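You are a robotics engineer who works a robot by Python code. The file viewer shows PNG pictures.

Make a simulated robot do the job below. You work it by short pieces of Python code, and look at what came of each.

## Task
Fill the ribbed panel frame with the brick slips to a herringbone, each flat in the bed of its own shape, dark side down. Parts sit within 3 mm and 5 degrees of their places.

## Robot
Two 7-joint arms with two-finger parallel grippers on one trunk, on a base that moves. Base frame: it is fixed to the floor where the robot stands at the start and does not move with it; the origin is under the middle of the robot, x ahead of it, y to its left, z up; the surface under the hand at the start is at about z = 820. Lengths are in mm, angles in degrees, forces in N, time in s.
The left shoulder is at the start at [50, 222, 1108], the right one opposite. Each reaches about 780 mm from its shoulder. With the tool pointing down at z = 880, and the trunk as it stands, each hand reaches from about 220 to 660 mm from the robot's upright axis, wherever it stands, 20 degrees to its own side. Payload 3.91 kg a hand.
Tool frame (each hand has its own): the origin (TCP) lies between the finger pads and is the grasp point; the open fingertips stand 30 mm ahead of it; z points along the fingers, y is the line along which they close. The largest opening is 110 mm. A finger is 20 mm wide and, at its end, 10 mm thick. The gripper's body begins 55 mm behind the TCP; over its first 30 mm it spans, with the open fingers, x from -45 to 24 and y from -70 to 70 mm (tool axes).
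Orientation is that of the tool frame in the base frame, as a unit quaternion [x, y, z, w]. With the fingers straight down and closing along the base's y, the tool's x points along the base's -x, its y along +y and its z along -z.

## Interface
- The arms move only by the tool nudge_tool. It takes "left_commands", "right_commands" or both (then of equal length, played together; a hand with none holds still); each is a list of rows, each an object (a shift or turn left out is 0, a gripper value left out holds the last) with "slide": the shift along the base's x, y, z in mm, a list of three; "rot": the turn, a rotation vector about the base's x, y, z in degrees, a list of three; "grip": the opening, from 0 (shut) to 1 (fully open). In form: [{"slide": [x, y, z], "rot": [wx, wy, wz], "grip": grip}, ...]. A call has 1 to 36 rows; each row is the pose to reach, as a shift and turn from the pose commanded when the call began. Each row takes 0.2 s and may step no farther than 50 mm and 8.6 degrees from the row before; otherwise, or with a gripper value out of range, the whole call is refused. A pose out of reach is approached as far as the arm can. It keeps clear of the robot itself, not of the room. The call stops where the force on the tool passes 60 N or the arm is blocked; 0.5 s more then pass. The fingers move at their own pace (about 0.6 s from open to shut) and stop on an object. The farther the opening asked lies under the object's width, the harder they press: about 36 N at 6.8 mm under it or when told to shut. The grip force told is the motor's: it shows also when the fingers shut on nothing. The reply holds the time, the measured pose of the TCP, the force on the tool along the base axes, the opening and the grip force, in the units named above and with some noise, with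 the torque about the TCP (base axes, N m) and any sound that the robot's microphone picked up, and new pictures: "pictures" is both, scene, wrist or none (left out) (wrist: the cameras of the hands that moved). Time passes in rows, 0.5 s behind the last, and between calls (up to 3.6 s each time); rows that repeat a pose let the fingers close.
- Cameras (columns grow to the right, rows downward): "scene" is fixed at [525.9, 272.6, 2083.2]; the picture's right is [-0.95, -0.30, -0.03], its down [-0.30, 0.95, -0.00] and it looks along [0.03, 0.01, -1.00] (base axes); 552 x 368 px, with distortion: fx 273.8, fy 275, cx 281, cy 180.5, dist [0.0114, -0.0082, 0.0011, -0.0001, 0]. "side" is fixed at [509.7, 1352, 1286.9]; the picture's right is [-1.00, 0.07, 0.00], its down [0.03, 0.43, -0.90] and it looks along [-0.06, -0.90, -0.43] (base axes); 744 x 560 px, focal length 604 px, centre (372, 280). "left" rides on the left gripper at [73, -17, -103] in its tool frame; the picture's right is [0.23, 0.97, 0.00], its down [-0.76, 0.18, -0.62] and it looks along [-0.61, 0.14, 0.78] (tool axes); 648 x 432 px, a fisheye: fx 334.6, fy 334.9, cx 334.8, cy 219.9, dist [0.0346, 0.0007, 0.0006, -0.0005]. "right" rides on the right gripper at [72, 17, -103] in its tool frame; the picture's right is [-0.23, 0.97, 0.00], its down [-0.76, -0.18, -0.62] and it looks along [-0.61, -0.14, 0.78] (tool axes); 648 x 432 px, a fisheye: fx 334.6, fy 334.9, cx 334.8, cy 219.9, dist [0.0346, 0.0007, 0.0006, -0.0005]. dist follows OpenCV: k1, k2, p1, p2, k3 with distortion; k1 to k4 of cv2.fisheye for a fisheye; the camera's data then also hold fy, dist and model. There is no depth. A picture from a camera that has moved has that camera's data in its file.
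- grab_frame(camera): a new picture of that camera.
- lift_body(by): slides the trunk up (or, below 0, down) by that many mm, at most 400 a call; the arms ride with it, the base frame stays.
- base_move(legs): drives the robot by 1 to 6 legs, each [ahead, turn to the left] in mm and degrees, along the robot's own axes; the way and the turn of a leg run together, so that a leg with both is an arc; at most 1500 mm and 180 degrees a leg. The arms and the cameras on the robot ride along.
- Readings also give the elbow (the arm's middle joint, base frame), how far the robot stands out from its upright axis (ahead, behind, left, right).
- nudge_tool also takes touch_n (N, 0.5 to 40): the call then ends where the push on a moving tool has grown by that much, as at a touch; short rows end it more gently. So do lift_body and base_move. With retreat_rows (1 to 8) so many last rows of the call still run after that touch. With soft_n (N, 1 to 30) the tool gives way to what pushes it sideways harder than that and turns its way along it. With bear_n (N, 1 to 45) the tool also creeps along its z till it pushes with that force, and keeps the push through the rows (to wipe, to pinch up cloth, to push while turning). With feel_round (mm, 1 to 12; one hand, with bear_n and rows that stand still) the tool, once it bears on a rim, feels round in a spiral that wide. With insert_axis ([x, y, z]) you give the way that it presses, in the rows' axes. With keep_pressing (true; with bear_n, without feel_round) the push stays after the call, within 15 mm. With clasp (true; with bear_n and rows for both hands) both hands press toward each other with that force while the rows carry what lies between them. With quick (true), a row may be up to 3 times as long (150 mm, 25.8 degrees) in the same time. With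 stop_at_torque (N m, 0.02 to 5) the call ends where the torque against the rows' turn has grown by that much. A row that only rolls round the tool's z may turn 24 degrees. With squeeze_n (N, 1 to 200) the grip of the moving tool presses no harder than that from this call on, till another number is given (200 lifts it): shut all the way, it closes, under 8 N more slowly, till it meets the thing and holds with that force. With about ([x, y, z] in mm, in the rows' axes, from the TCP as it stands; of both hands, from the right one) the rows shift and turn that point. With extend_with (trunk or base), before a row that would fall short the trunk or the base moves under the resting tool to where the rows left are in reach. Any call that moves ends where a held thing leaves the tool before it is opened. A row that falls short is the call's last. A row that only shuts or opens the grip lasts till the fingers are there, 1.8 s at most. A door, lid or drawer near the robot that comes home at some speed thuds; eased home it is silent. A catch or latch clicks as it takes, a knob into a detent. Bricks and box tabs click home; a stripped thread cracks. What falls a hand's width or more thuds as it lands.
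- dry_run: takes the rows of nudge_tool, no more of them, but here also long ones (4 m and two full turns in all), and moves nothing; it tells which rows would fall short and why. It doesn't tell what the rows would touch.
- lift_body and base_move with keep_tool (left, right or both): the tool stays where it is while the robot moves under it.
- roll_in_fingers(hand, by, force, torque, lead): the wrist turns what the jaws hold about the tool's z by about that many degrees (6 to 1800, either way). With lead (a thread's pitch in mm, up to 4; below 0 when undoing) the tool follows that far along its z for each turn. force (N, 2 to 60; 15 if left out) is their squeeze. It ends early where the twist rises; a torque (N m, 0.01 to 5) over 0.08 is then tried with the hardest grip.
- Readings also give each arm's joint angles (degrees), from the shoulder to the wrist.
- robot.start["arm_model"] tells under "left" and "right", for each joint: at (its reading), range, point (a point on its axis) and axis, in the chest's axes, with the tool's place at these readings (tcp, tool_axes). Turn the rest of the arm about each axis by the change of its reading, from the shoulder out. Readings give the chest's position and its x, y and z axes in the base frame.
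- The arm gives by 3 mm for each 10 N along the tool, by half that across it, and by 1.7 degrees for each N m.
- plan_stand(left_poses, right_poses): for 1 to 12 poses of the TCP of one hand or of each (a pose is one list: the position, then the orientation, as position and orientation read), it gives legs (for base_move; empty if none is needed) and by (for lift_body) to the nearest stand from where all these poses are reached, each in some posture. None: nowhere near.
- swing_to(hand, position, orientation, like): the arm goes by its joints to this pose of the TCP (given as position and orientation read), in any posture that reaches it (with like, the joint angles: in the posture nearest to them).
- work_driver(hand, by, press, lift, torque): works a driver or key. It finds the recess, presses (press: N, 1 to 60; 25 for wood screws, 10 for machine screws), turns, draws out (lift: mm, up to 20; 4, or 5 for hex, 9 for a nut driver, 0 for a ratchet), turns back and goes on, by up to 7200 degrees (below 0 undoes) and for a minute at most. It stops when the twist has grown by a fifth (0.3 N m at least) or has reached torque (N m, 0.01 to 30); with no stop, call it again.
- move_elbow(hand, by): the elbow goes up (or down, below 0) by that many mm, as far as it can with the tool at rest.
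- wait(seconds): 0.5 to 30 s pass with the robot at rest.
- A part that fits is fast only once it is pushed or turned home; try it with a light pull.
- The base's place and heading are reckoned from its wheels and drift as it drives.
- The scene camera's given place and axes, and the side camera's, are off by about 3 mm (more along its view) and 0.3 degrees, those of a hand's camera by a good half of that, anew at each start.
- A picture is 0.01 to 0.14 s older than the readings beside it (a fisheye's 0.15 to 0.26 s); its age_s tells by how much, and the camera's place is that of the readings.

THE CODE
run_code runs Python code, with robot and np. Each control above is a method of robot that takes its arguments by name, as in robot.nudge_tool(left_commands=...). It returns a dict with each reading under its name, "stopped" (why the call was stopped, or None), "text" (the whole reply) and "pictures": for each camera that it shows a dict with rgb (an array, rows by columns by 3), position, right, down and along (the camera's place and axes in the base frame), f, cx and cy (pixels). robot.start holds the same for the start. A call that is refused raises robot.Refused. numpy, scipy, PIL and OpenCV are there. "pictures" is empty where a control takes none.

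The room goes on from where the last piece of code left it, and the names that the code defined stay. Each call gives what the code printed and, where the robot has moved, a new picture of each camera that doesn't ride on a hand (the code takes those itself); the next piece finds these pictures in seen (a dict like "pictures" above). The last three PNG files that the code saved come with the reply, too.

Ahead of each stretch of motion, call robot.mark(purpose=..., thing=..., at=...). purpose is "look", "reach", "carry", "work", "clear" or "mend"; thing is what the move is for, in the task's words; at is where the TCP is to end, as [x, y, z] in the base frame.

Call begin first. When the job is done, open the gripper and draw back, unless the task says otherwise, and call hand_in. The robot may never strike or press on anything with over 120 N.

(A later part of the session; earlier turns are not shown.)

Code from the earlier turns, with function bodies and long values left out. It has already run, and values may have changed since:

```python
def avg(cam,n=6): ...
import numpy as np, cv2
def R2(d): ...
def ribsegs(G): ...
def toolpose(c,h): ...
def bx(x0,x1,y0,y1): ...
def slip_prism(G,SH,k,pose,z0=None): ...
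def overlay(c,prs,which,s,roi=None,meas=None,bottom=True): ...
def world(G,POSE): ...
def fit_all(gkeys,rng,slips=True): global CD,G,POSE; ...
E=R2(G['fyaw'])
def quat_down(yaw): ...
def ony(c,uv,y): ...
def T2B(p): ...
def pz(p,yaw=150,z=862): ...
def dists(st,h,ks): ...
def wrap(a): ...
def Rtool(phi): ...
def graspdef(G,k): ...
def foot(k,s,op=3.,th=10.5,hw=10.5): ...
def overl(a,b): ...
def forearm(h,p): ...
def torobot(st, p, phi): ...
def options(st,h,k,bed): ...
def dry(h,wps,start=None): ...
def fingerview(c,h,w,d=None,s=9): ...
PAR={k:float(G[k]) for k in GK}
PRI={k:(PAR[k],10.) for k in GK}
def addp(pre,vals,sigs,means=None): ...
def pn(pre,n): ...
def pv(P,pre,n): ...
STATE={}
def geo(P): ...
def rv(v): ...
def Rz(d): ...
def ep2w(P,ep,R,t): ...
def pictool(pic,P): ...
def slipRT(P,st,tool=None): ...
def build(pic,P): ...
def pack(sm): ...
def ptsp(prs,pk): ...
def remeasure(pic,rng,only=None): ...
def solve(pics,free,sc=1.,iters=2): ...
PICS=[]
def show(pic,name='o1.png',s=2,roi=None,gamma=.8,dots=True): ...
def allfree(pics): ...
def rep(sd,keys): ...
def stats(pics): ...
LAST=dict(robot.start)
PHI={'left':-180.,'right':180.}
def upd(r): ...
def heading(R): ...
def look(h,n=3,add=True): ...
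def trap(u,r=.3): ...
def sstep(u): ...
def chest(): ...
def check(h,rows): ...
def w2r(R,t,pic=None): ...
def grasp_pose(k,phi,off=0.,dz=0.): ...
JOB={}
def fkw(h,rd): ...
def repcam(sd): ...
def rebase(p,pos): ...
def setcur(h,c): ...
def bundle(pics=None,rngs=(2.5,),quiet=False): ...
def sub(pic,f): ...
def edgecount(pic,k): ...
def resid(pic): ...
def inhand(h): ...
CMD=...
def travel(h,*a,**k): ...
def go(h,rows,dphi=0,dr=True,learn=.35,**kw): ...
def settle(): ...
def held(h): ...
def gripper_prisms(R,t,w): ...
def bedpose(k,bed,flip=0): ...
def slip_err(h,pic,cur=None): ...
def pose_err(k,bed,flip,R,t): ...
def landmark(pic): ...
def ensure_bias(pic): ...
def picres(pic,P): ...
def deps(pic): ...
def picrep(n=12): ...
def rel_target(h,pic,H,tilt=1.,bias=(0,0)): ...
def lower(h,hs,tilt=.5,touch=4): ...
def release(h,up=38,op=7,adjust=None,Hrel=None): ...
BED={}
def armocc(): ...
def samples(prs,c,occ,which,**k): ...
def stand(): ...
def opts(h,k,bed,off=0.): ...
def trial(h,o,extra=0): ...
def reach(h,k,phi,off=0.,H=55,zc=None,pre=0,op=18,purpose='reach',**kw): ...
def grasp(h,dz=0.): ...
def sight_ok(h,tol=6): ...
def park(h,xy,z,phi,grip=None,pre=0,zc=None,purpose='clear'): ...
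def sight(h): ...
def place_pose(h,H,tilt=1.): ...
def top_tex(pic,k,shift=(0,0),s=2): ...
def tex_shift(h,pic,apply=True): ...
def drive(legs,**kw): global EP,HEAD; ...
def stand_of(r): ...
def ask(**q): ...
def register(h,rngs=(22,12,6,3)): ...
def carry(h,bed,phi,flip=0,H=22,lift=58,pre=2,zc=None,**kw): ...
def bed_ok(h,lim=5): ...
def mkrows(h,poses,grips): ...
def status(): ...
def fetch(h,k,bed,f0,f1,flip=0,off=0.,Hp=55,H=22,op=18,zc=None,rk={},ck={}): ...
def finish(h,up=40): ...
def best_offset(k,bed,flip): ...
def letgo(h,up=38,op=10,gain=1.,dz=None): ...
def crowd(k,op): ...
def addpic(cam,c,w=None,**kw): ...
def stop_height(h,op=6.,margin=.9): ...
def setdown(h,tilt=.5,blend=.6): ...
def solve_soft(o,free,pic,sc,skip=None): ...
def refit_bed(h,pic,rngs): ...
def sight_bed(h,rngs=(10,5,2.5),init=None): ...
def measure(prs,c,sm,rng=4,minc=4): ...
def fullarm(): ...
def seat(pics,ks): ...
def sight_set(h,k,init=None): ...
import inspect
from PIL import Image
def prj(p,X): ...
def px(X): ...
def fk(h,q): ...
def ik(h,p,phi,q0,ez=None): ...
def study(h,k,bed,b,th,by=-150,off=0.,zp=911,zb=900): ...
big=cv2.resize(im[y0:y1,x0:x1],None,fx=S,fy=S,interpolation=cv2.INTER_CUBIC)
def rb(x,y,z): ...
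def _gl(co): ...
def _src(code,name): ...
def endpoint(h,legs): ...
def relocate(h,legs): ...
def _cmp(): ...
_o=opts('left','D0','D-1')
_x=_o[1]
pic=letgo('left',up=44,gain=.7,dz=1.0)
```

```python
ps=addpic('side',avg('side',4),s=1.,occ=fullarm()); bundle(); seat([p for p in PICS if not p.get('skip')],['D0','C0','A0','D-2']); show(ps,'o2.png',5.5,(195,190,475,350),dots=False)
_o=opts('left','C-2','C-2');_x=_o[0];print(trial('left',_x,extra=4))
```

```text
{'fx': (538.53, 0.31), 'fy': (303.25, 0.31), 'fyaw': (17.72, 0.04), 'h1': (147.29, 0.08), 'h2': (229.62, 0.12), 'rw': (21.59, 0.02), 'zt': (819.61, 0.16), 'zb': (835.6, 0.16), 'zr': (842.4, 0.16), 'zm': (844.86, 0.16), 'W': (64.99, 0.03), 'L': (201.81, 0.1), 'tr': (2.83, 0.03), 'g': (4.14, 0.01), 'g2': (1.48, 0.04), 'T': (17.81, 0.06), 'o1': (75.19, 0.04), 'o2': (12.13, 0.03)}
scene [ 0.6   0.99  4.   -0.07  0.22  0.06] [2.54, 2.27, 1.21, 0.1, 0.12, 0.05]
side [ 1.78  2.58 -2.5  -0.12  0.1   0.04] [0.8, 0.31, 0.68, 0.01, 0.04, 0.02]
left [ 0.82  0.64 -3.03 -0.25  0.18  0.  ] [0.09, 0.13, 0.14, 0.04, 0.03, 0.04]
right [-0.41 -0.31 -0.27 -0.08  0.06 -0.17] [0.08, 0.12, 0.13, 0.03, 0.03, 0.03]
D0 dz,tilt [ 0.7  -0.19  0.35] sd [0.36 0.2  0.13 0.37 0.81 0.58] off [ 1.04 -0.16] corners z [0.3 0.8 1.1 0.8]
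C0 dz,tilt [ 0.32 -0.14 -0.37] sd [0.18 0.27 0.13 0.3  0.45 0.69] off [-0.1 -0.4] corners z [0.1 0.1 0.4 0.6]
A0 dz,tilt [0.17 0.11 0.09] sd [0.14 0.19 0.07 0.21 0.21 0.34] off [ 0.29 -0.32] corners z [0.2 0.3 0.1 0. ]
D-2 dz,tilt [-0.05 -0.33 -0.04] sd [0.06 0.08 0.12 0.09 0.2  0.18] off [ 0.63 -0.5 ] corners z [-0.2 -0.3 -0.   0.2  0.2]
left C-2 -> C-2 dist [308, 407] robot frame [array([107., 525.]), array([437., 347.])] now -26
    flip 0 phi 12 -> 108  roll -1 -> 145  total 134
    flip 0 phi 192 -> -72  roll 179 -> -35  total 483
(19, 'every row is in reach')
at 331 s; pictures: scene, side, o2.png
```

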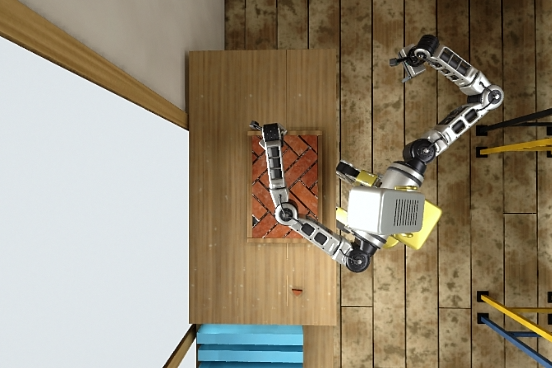

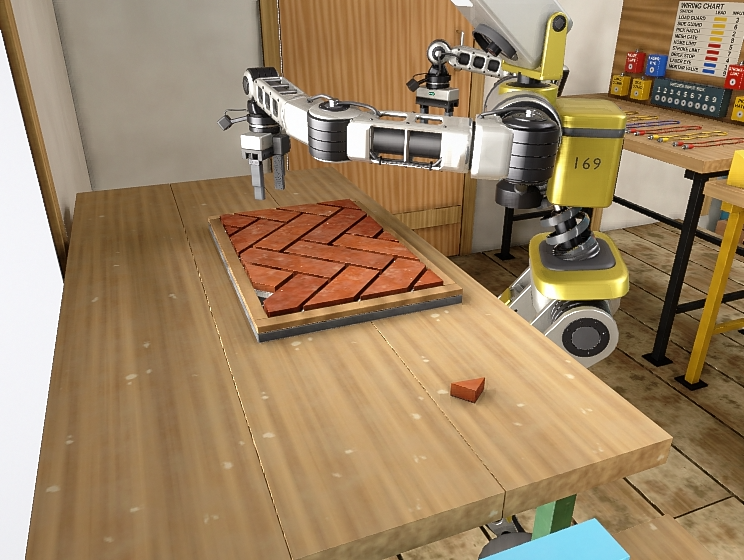

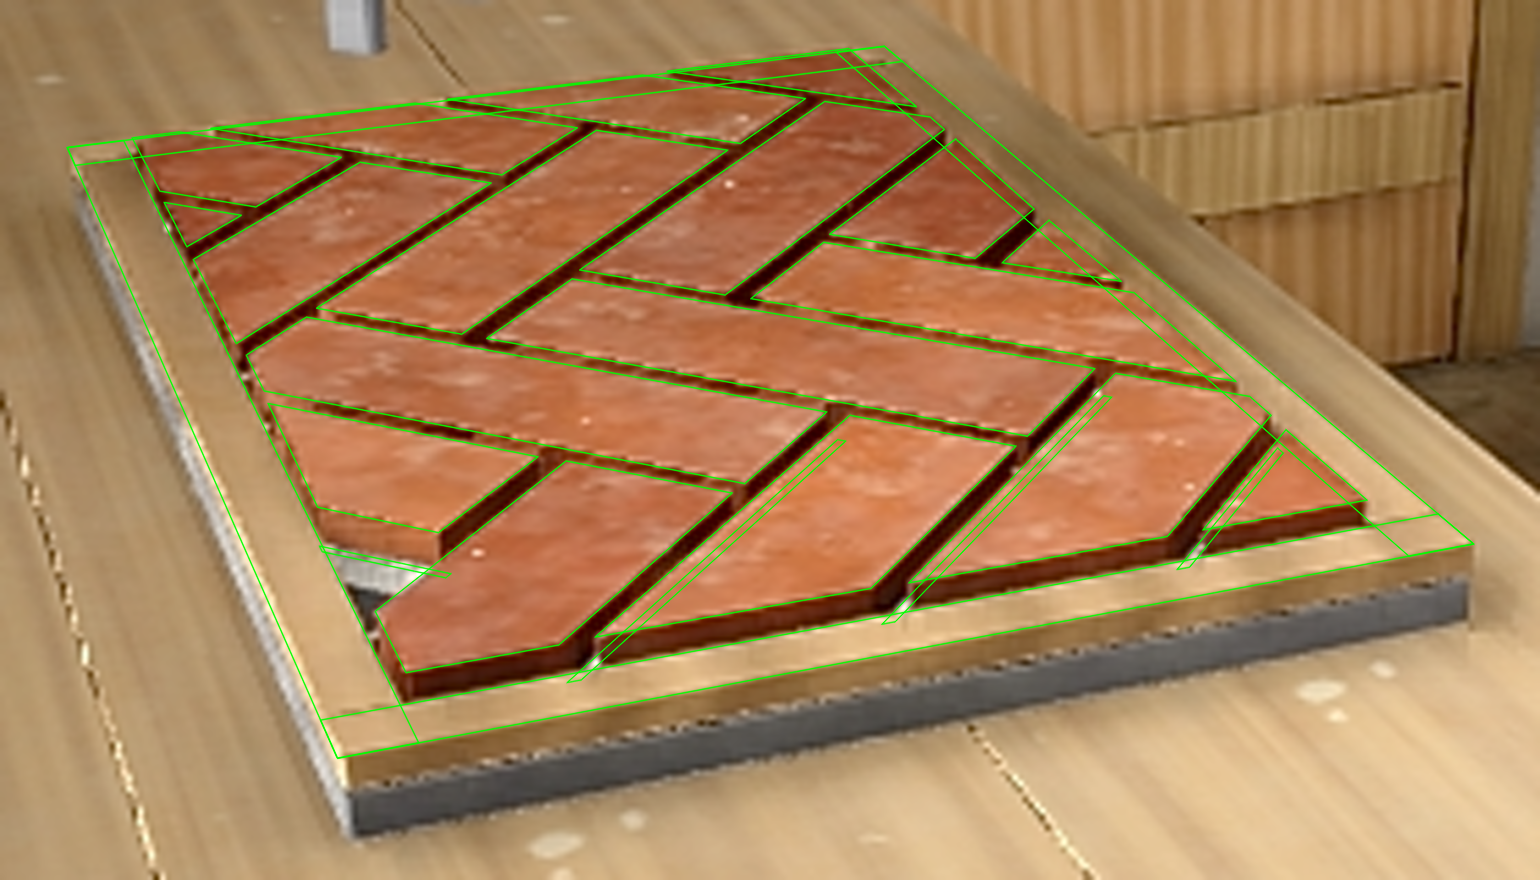

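```python
fetch('left','C-2','C-2',_x['f0'],_x['f1'],Hp=48);print(LAST['left_elbow'])
```

```text
[left 22 rows] t=336.0 stop=None pos=[335.6, 753.4, 909.8] F=[0.1, 0.0, 0.1] M=[0.0, 0.01, -0.01] w=41.5 gf=0.1 q=[87, 140, -82, 124, -84, 94, 10] chestz=1064.0 {"left joints allow a turn about the tool's z of": [180.0, -160.0], 'stops so far': 1}
  reading - aim [-1.79  1.5   0.28 -0.2  -0.25 -0.01]
  slip C-2 moved by [-1.92 -1.49 -0.28] pic [ 1.2   0.3   0.78 -0.02 -0.    0.11 41.88] edges {0: 16, 1: 8, 2: 11} res 0.11 with ['C-2']
  [left 7 rows] t=338.8 stop=None pos=[336.6, 750.7, 859.3] F=[-0.4, 1.0, -0.1] M=[0.02, -0.01, 0.0] w=22.7 gf=33.5 q=[89, 140, -94, 125, -92, 86, 10] chestz=1067.6 {'left_mean force': [-0.21, -0.24, 0.05], 'right_mean force': [0.18, -0.05, -0.16], "left joints allow a turn about the tool's z of": [180.0, -160.0], 'stops so far': 1}
  reading - aim [ 0.55  0.73 -1.32  0.21  0.02  0.04]
  width 22.7 of 23.6 force 33.5
  expected: grasp point xy [-1.15  0.04] depth 7.34 yaw -0.06 tilt [-0.15 -0.2 ]
  seen:     grasp point xy [-1.46 -0.19] depth 7.57 yaw -0.03 tilt [-0.03 -0.38] {0: 19, 1: 8, 2: 3} 0.27 w 23.14
  [left 19 rows] t=342.9 stop=None pos=[619.9, 506.8, 898.4] F=[-0.2, -0.7, 0.4] M=[0.01, 0.0, 0.0] w=22.7 gf=33.8 q=[80, 66, -72, 100, -93, 99, 155] chestz=1064.7 {"left joints allow a turn about the tool's z of": [320.0, -10.0], 'stops so far': 1}
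  reading - aim [ 1.17  0.74  0.56  0.03 -0.16  0.03]
  pic [-1.43  1.48  0.35  0.08  0.09 -0.15 22.73] sd [0.15 0.19 0.21 0.12 0.1  0.07] n 284 res 0.16 0.1 {0: 20, 1: 2, 2: 3}
  hand: grasp point xy [-1.51 -0.24] depth 7.48 yaw 0.19 tilt [-0.14 -0.24]
  vs bed: {'dxy': array([-0.23,  2.31]), 'turn': 0.08, 'z': array([23.1, 22.9, 22.9]), 'gaps': array([1.4, 4.7, 1. ])}
[407.0, 696.8, 1045.9]
at 343 s; pictures: scene, side, o1.png, o2.png
```

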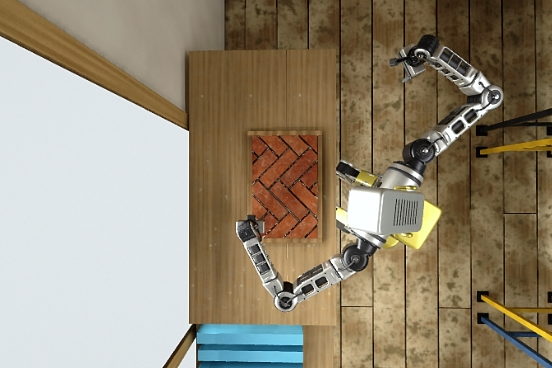

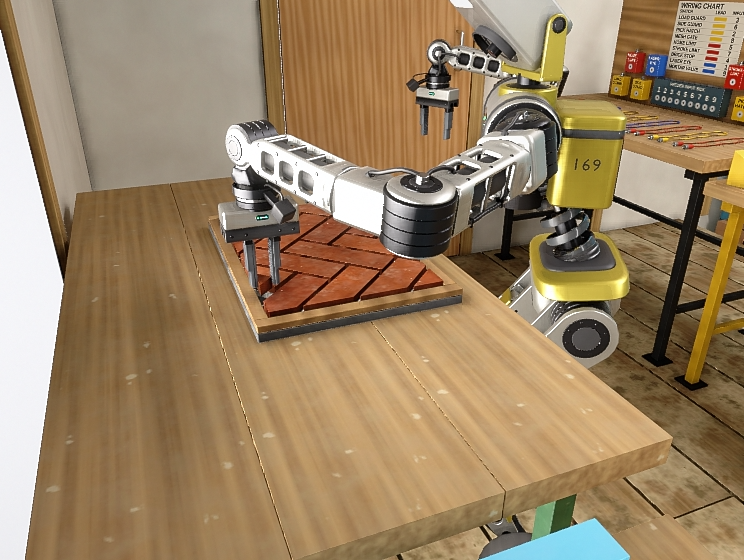

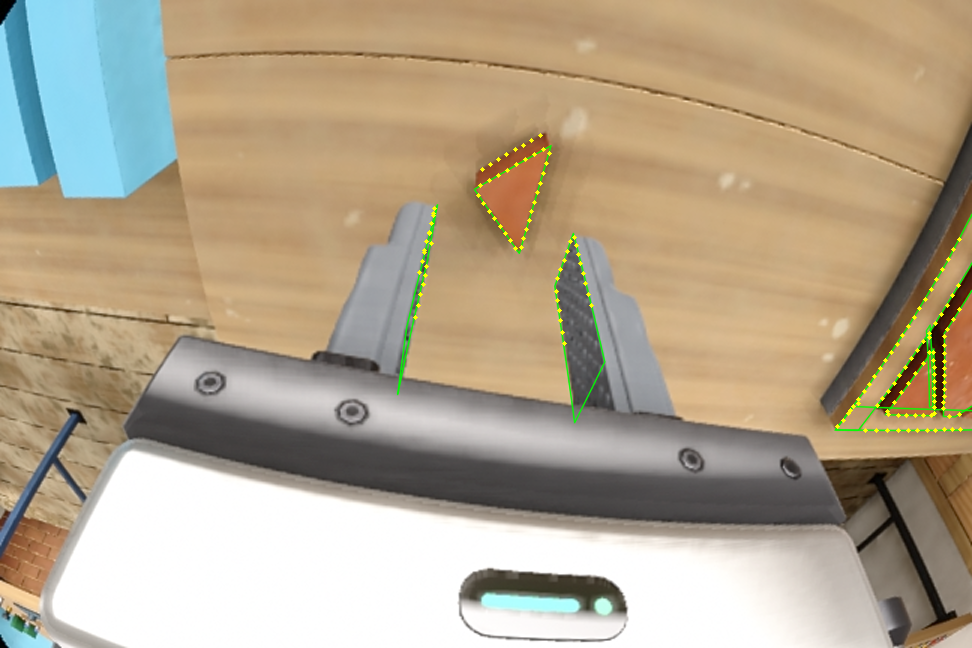

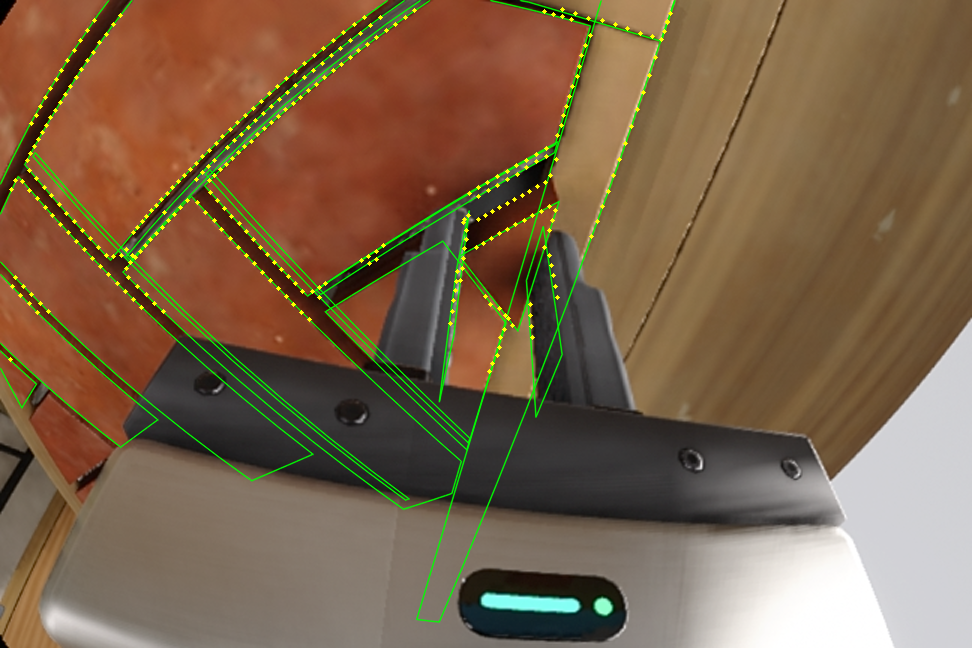

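```python
pic=setdown('left');show(pic,'o2.png',4,(190,60,480,290));bed_ok('left',2.6);print(JOB['left']['Hs'])
```

```text
finger limit 10.3 B-2 from 23.0
  [left 5 rows] t=344.9 stop=None pos=[620.2, 504.6, 885.6] F=[0.1, -0.1, 0.7] M=[-0.02, 0.01, -0.05] w=22.7 gf=33.4 q=[78, 66, -73, 100, -93, 97, 155] chestz=1064.7 {"left joints allow a turn about the tool's z of": [320.0, -10.0], 'stops so far': 1}
  reading - aim [ 0.32  0.07 -0.58  0.11  0.07  0.2 ]
  mean force [0.49, -0.32, 0.59] [0.01, 0.0, 0.04]
  pic [-1.47  1.35  0.85  0.13  0.02 -0.19 22.69] sd [0.13 0.18 0.2  0.12 0.1  0.07] n 264 res 0.16 0.24 {0: 17, 2: 3, 1: 2}
  hand: grasp point xy [-1.45 -0.36] depth 7.34 yaw 0.50 tilt [-0.13 -0.28]
  vs bed: {'dxy': array([-0.16, -0.13]), 'turn': 0.42, 'z': array([10.5, 10.4, 10.2]), 'gaps': array([2.5, 2.5, 1.5])}
10.279198036031516
at 345 s; pictures: scene, side, o2.png
```

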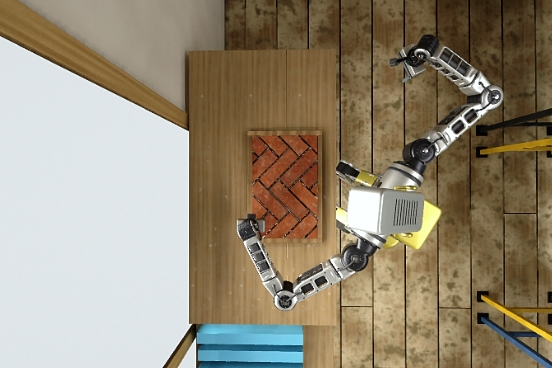

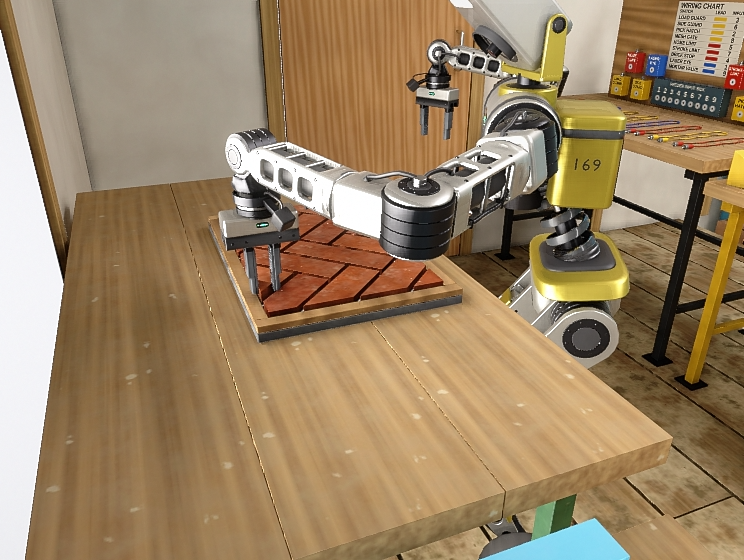

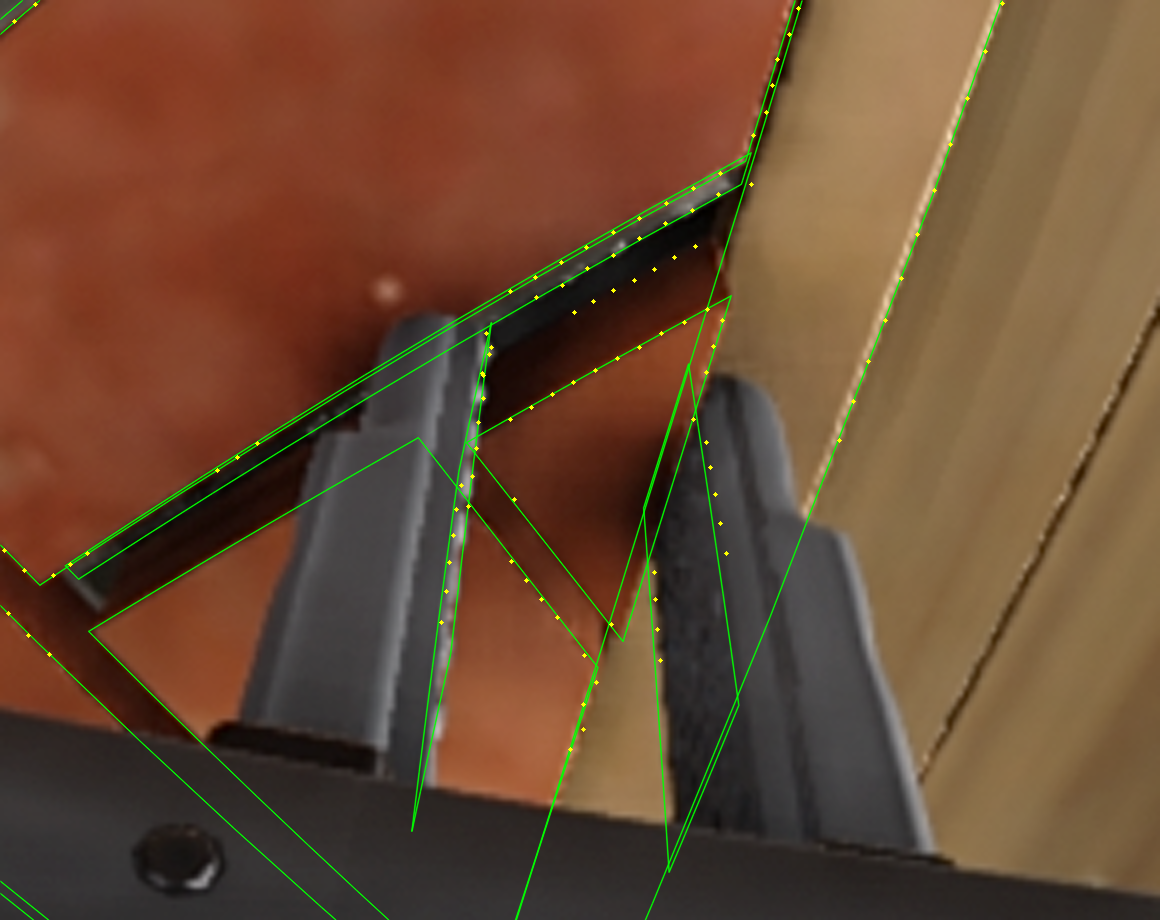

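```python
pic=letgo('left',up=44,dz=0.);show(pic,'o3.png',2)
```

```text
last shift [0. 0. 0.] -0.42
  [left 8 rows] t=347.6 stop=None pos=[620.0, 505.2, 930.0] F=[1.0, 0.2, 0.5] M=[0.01, 0.01, 0.01] w=34.0 gf=0.1 q=[83, 65, -70, 99, -91, 104, 154] chestz=1064.7 {"left joints allow a turn about the tool's z of": [320.0, -10.0], 'stops so far': 1}
  reading - aim [ 0.12  0.67 -0.18  0.08  0.23  0.05]
  pic [-1.02  1.81  0.49  0.05 -0.05  0.02 34.8 ] res 0.61 0.53 {0: 16, 1: 7, 2: 11}
  lies flat-fit: {'dxy': array([0.32, 0.48]), 'turn': -0.03, 'z': array([0., 0., 0.]), 'gaps': array([2.8, 3.3, 1. ])}
C-2 dz,tilt [ 6.49 -0.08  1.56] sd [0.46 0.82 0.56 1.6  1.65 1.3 ] off [-1.56  2.25] corners z [6.4 6.9 6.1]
at 348 s; pictures: scene, side, o3.png
```

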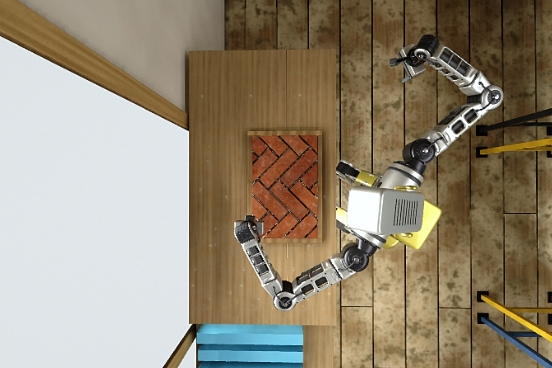

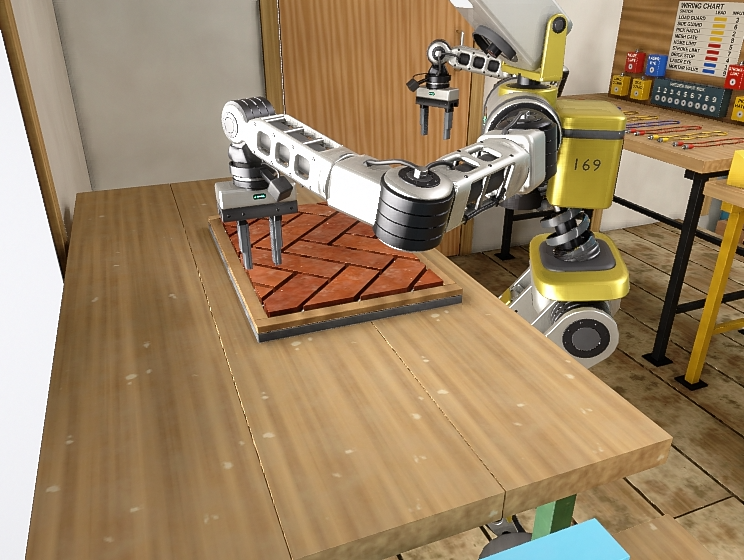

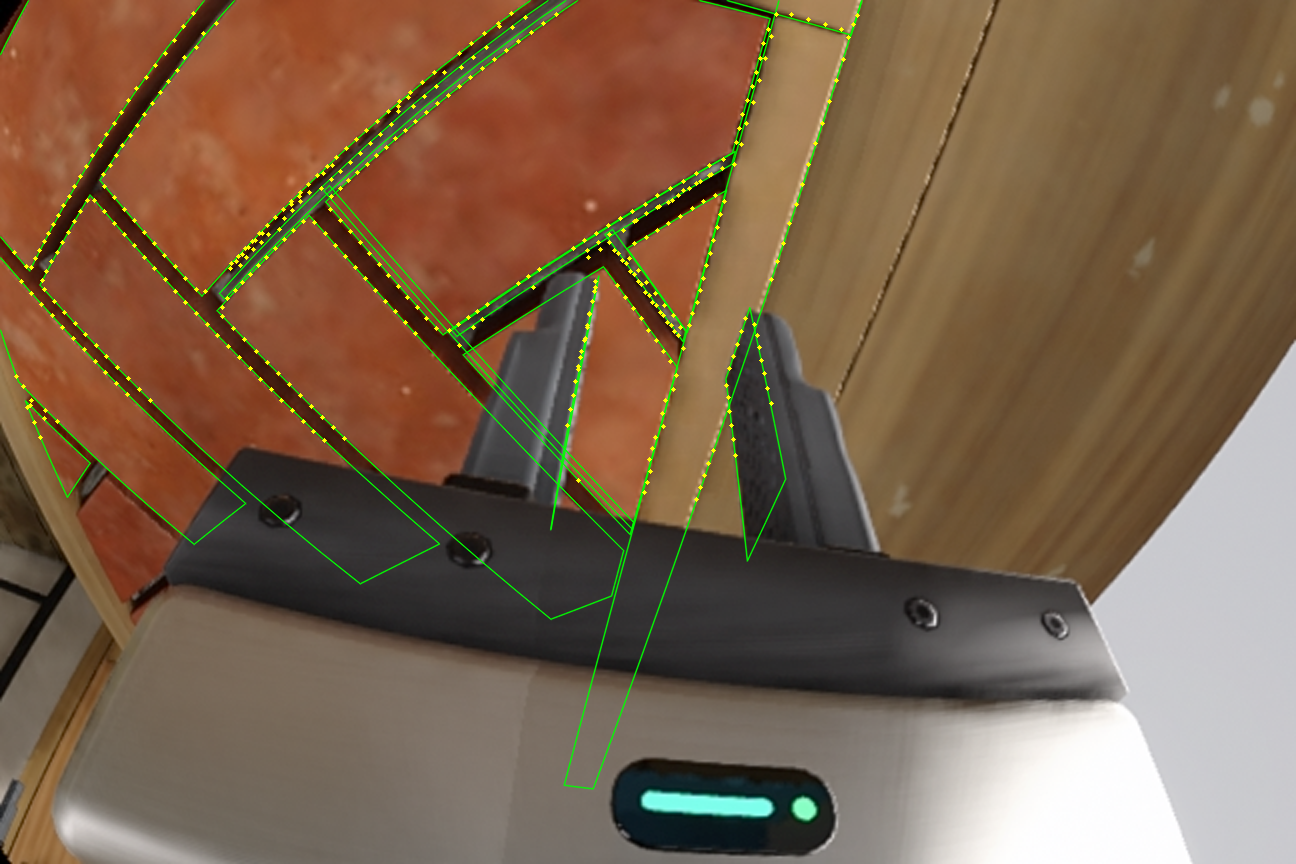

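```python
show(pic,'o3.png',8,(270,60,420,200))
ps=addpic('side',avg('side',6),s=1.,occ=fullarm());show(ps,'o2.png',16,(225,250,315,330),dots=True)
Image.fromarray(big(ps['c'],16,(225,250,315,330))).save('o1.png')
seat([ps,pic],['C-2']);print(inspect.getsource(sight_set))
```

```text
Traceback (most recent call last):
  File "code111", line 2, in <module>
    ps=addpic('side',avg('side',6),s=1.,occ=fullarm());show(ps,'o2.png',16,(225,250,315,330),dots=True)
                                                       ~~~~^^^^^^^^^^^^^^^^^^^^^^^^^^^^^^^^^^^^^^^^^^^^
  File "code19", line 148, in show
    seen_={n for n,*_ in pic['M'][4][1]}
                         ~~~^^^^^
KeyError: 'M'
at 348 s; pictures: o3.png
```

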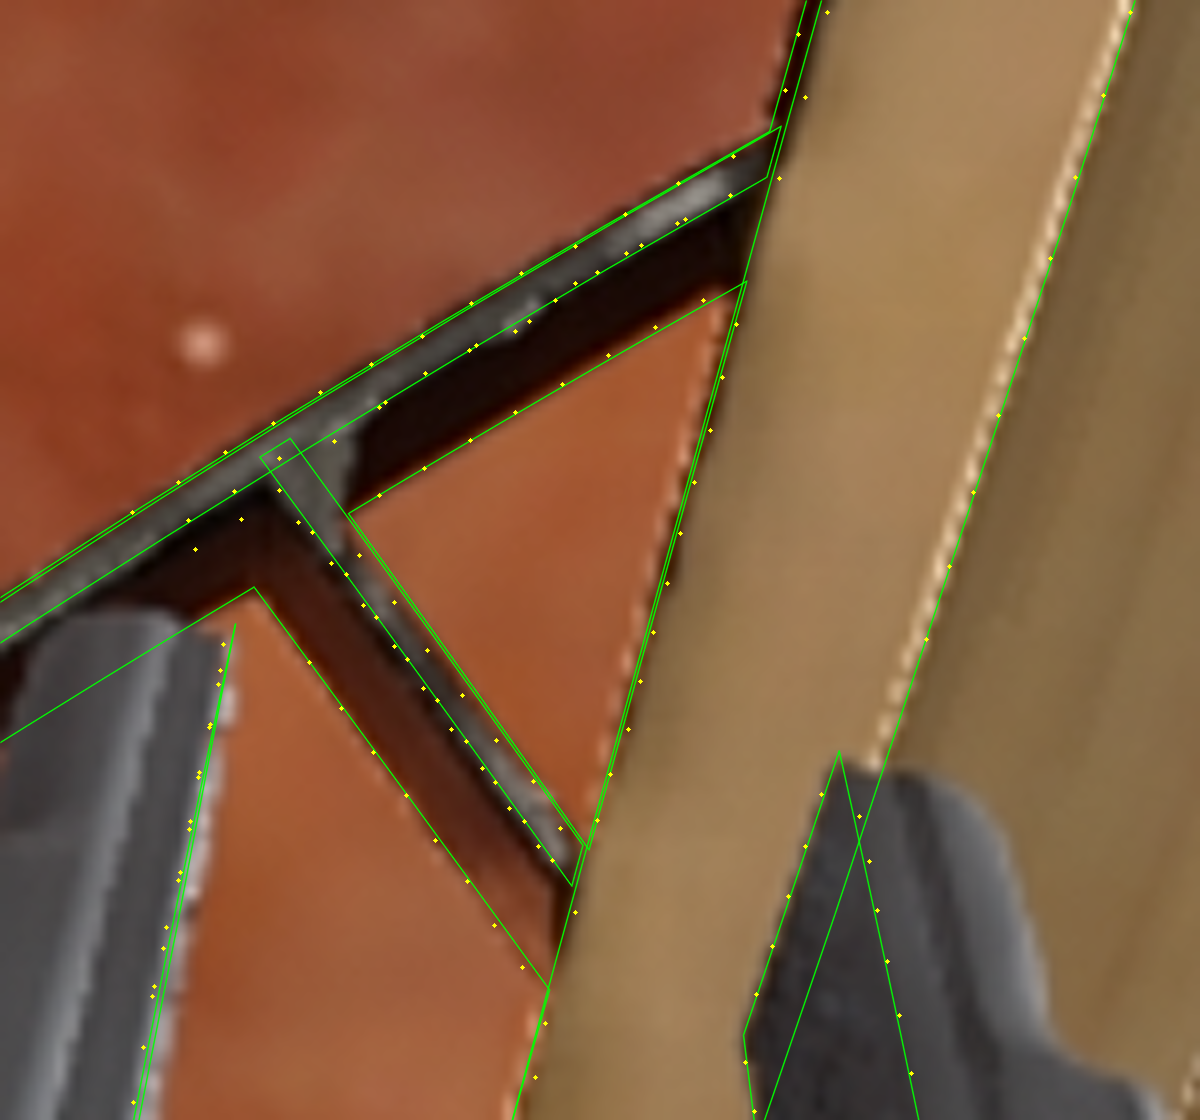

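```python
bundle();show(ps,'o2.png',16,(225,250,315,330),dots=True)
Image.fromarray(big(ps['c'],16,(225,250,315,330))).save('o1.png')
seat([ps,pic],['C-2']);print(edgecount(ps,'C-2'),resid(sub(ps,lambda n:n=='C-2')))
```

```text
{'fx': (538.48, 0.3), 'fy': (303.28, 0.31), 'fyaw': (17.73, 0.04), 'h1': (147.29, 0.08), 'h2': (229.64, 0.11), 'rw': (21.55, 0.02), 'zt': (819.61, 0.16), 'zb': (835.58, 0.15), 'zr': (842.45, 0.16), 'zm': (844.91, 0.16), 'W': (64.98, 0.03), 'L': (201.79, 0.1), 'tr': (2.8, 0.03), 'g': (4.15, 0.01), 'g2': (1.49, 0.04), 'T': (17.87, 0.06), 'o1': (75.17, 0.04), 'o2': (12.07, 0.03)}
scene [ 0.67  1.06  4.04 -0.07  0.21  0.05] [2.54, 2.27, 1.21, 0.1, 0.12, 0.05]
side [ 1.9   2.52 -2.52 -0.12  0.09  0.04] [0.79, 0.3, 0.67, 0.01, 0.04, 0.02]
left [ 0.79  0.7  -3.04 -0.23  0.18  0.  ] [0.09, 0.13, 0.14, 0.03, 0.03, 0.03]
right [-0.4  -0.31 -0.29 -0.08  0.06 -0.17] [0.08, 0.12, 0.13, 0.03, 0.03, 0.03]
C-2 dz,tilt [ 2.87 -0.4   1.72] sd [0.44 0.72 0.6  1.34 1.64 1.32] off [-0.92  1.09] corners z [2.7 3.3 2.5]
{0: 5, 1: 3} 0.24
at 348 s; pictures: o2.png, o1.png
```

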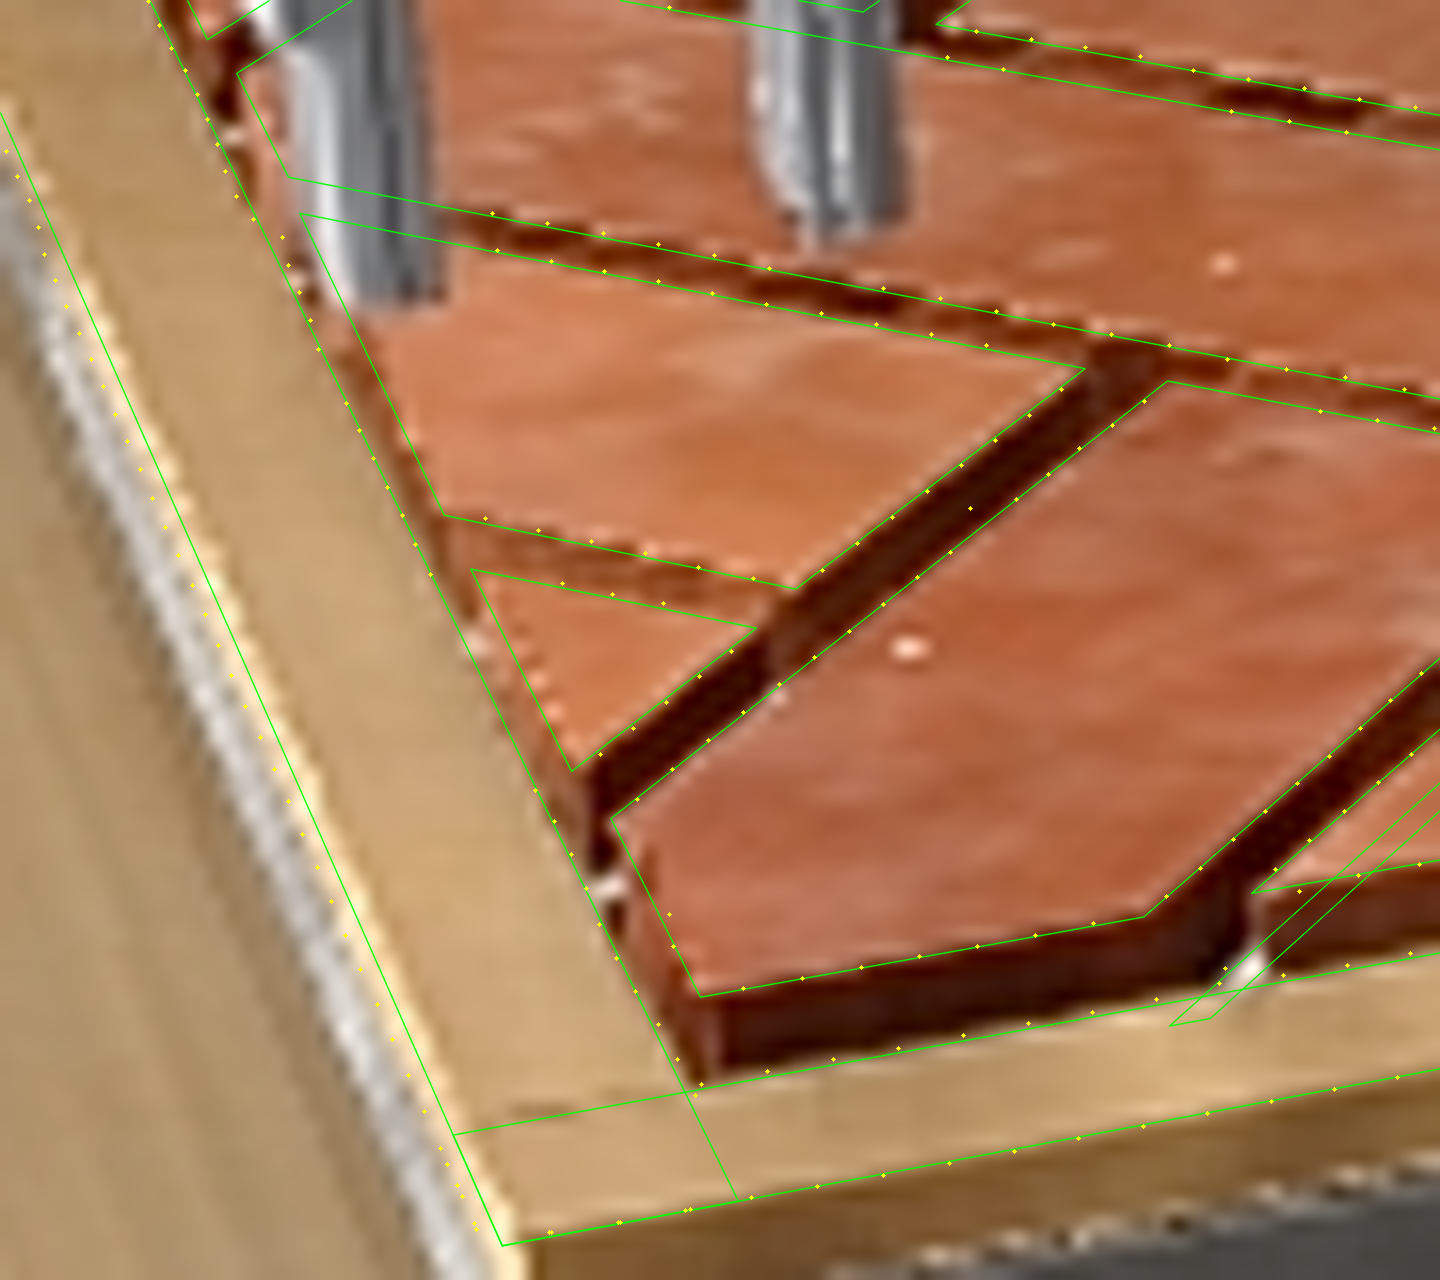

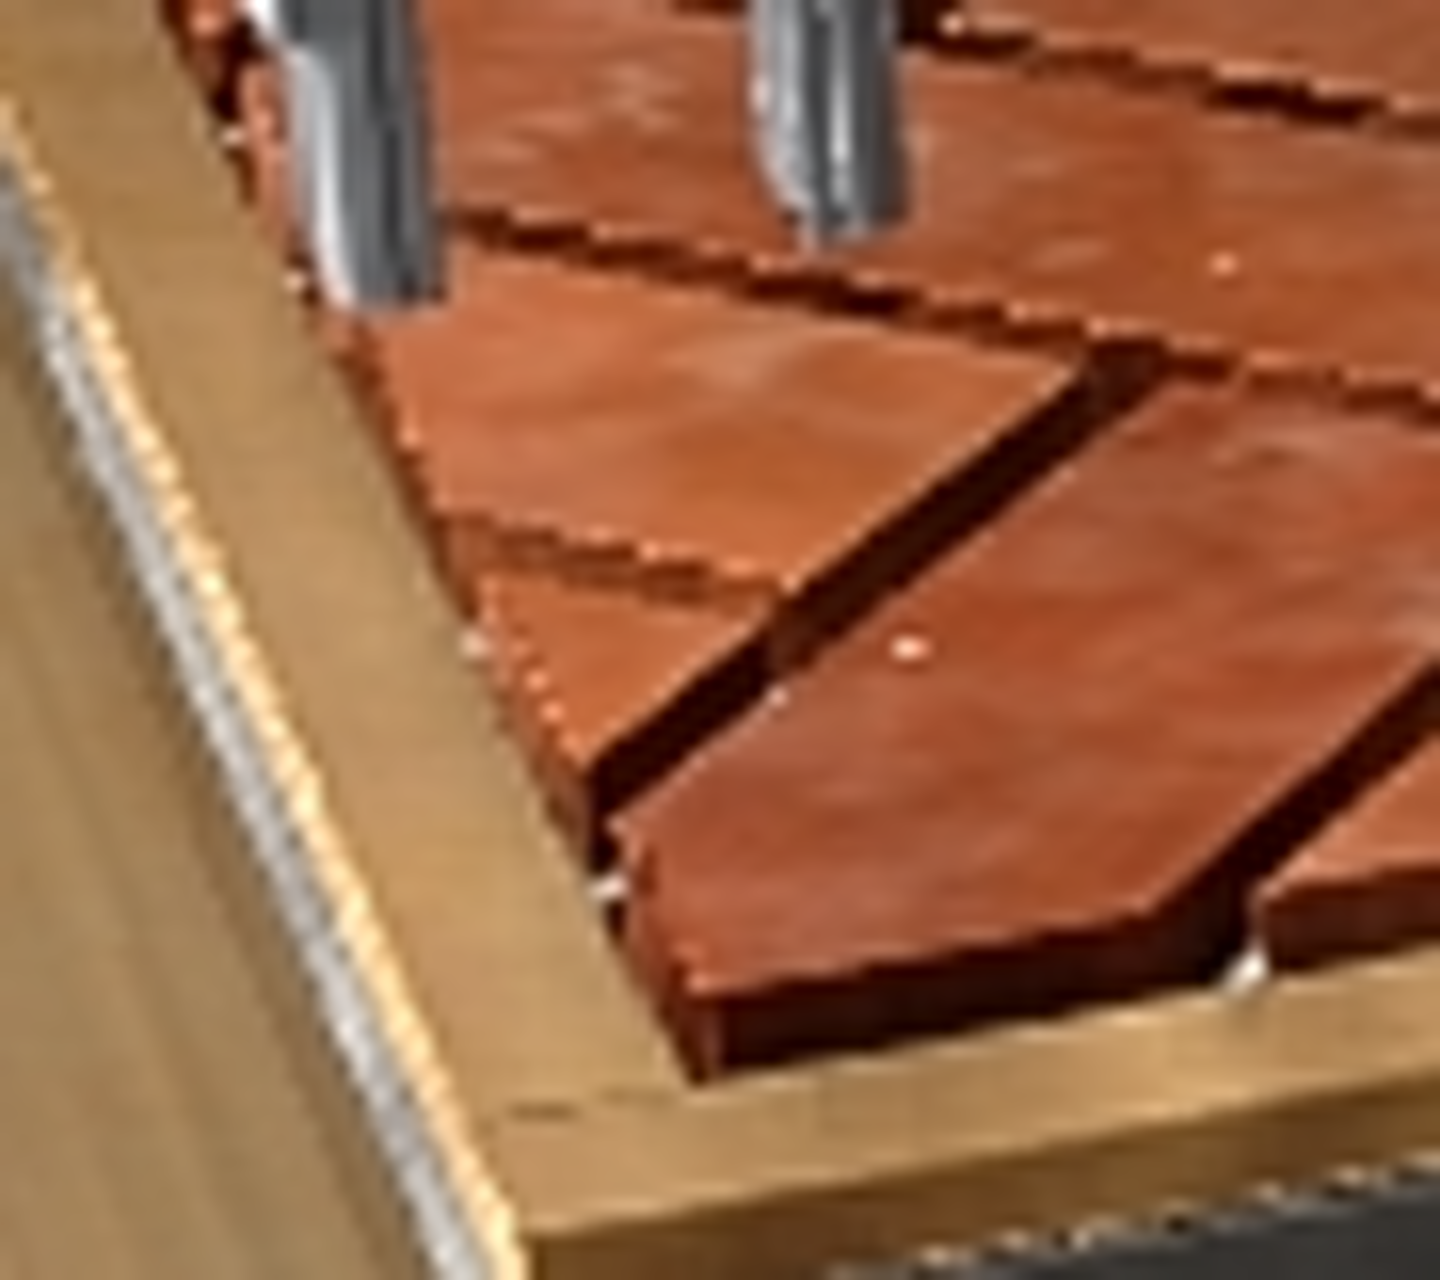

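```python
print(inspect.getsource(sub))
def _fit():
    k='C-2';key=STATE[k][1];keep={f:PAR[f] for f in pn(key,6)};o=[]
    for p in(ps,pic):
        q=sub(p,lambda n:n==k);M=q['M'];m=np.array([not(p is pic and(s[1]%3==2 or s[2]==0)) for s in M[0]])
        q['M']=([s for s,a in zip(M[0],m) if a],)+tuple(np.asarray(x)[m] for x in M[1:4])+tuple(M[4:]);o.append(q)
    for f,s in zip(pn(key,6)[3:],(4,2,2)): PRI[f]=(0,s)
    sd=solve(o,pn(key,6));e=pose_err(k,*BED[k],*slipRT(PAR,STATE[k]));print(pv(PAR,key,6)[3:].round(2),np.round([sd[f] for f in pn(key,6)],2),e)
    for f in pn(key,6)[3:]: PRI[f]=(0,1e-3)
    PAR.update(keep)
_fit()
```

```text
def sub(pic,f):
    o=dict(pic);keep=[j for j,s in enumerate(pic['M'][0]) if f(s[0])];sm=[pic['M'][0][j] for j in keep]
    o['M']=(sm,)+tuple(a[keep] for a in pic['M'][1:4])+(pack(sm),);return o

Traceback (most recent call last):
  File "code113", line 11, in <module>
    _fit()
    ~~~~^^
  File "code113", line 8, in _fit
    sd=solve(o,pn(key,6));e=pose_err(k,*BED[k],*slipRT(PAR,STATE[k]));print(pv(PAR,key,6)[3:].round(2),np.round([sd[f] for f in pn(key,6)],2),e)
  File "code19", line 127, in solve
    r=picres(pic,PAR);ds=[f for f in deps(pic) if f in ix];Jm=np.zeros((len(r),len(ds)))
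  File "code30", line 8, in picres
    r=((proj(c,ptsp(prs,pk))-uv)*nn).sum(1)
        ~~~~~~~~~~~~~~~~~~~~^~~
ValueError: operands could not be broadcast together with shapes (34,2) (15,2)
at 348 s; pictures: none, as the robot has not moved
```

```python
def _fit():
    k='C-2';key=STATE[k][1];keep={f:PAR[f] for f in pn(key,6)};o=[]
    for p in(ps,pic):
        q=sub(p,lambda n:n==k);M=q['M'];m=np.array([not(p is pic and(s[1]%3==2 or s[2]==0)) for s in M[0]]);sm=[s for s,a in zip(M[0],m) if a]
        q['M']=(sm,)+tuple(np.asarray(x)[m] for x in M[1:4])+(pack(sm),);o.append(q)
    for f,s in zip(pn(key,6)[3:],(4,2,2)): PRI[f]=(0,s)
    sd=solve(o,pn(key,6));e=pose_err(k,*BED[k],*slipRT(PAR,STATE[k]));print(pv(PAR,key,6)[3:].round(2),np.round([sd[f] for f in pn(key,6)],2),e)
    for f in pn(key,6)[3:]: PRI[f]=(0,1e-3)
    PAR.update(keep)
_fit()
_wp=[(np.r_[chest()[0]+R2(chest()[1])@np.array([250,520]),1010],PHI['left']-30)];print(dry('left',_wp,(CMD['left'][1],PHI['left'])),_wp[0][0][:2]@E)
```

```text
[-0.16 -0.09 -0.01] [0.73 0.74 0.99 1.24 1.74 1.91] {'dxy': array([-0.15, -0.44]), 'turn': 0.8, 'z': array([-0.2, -0.2, -0.1]), 'gaps': array([2.5, 2.1, 1.4])}
(1, 'every row is in reach') [672.47723638 536.48828754]
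at 348 s; pictures: scene, side
```

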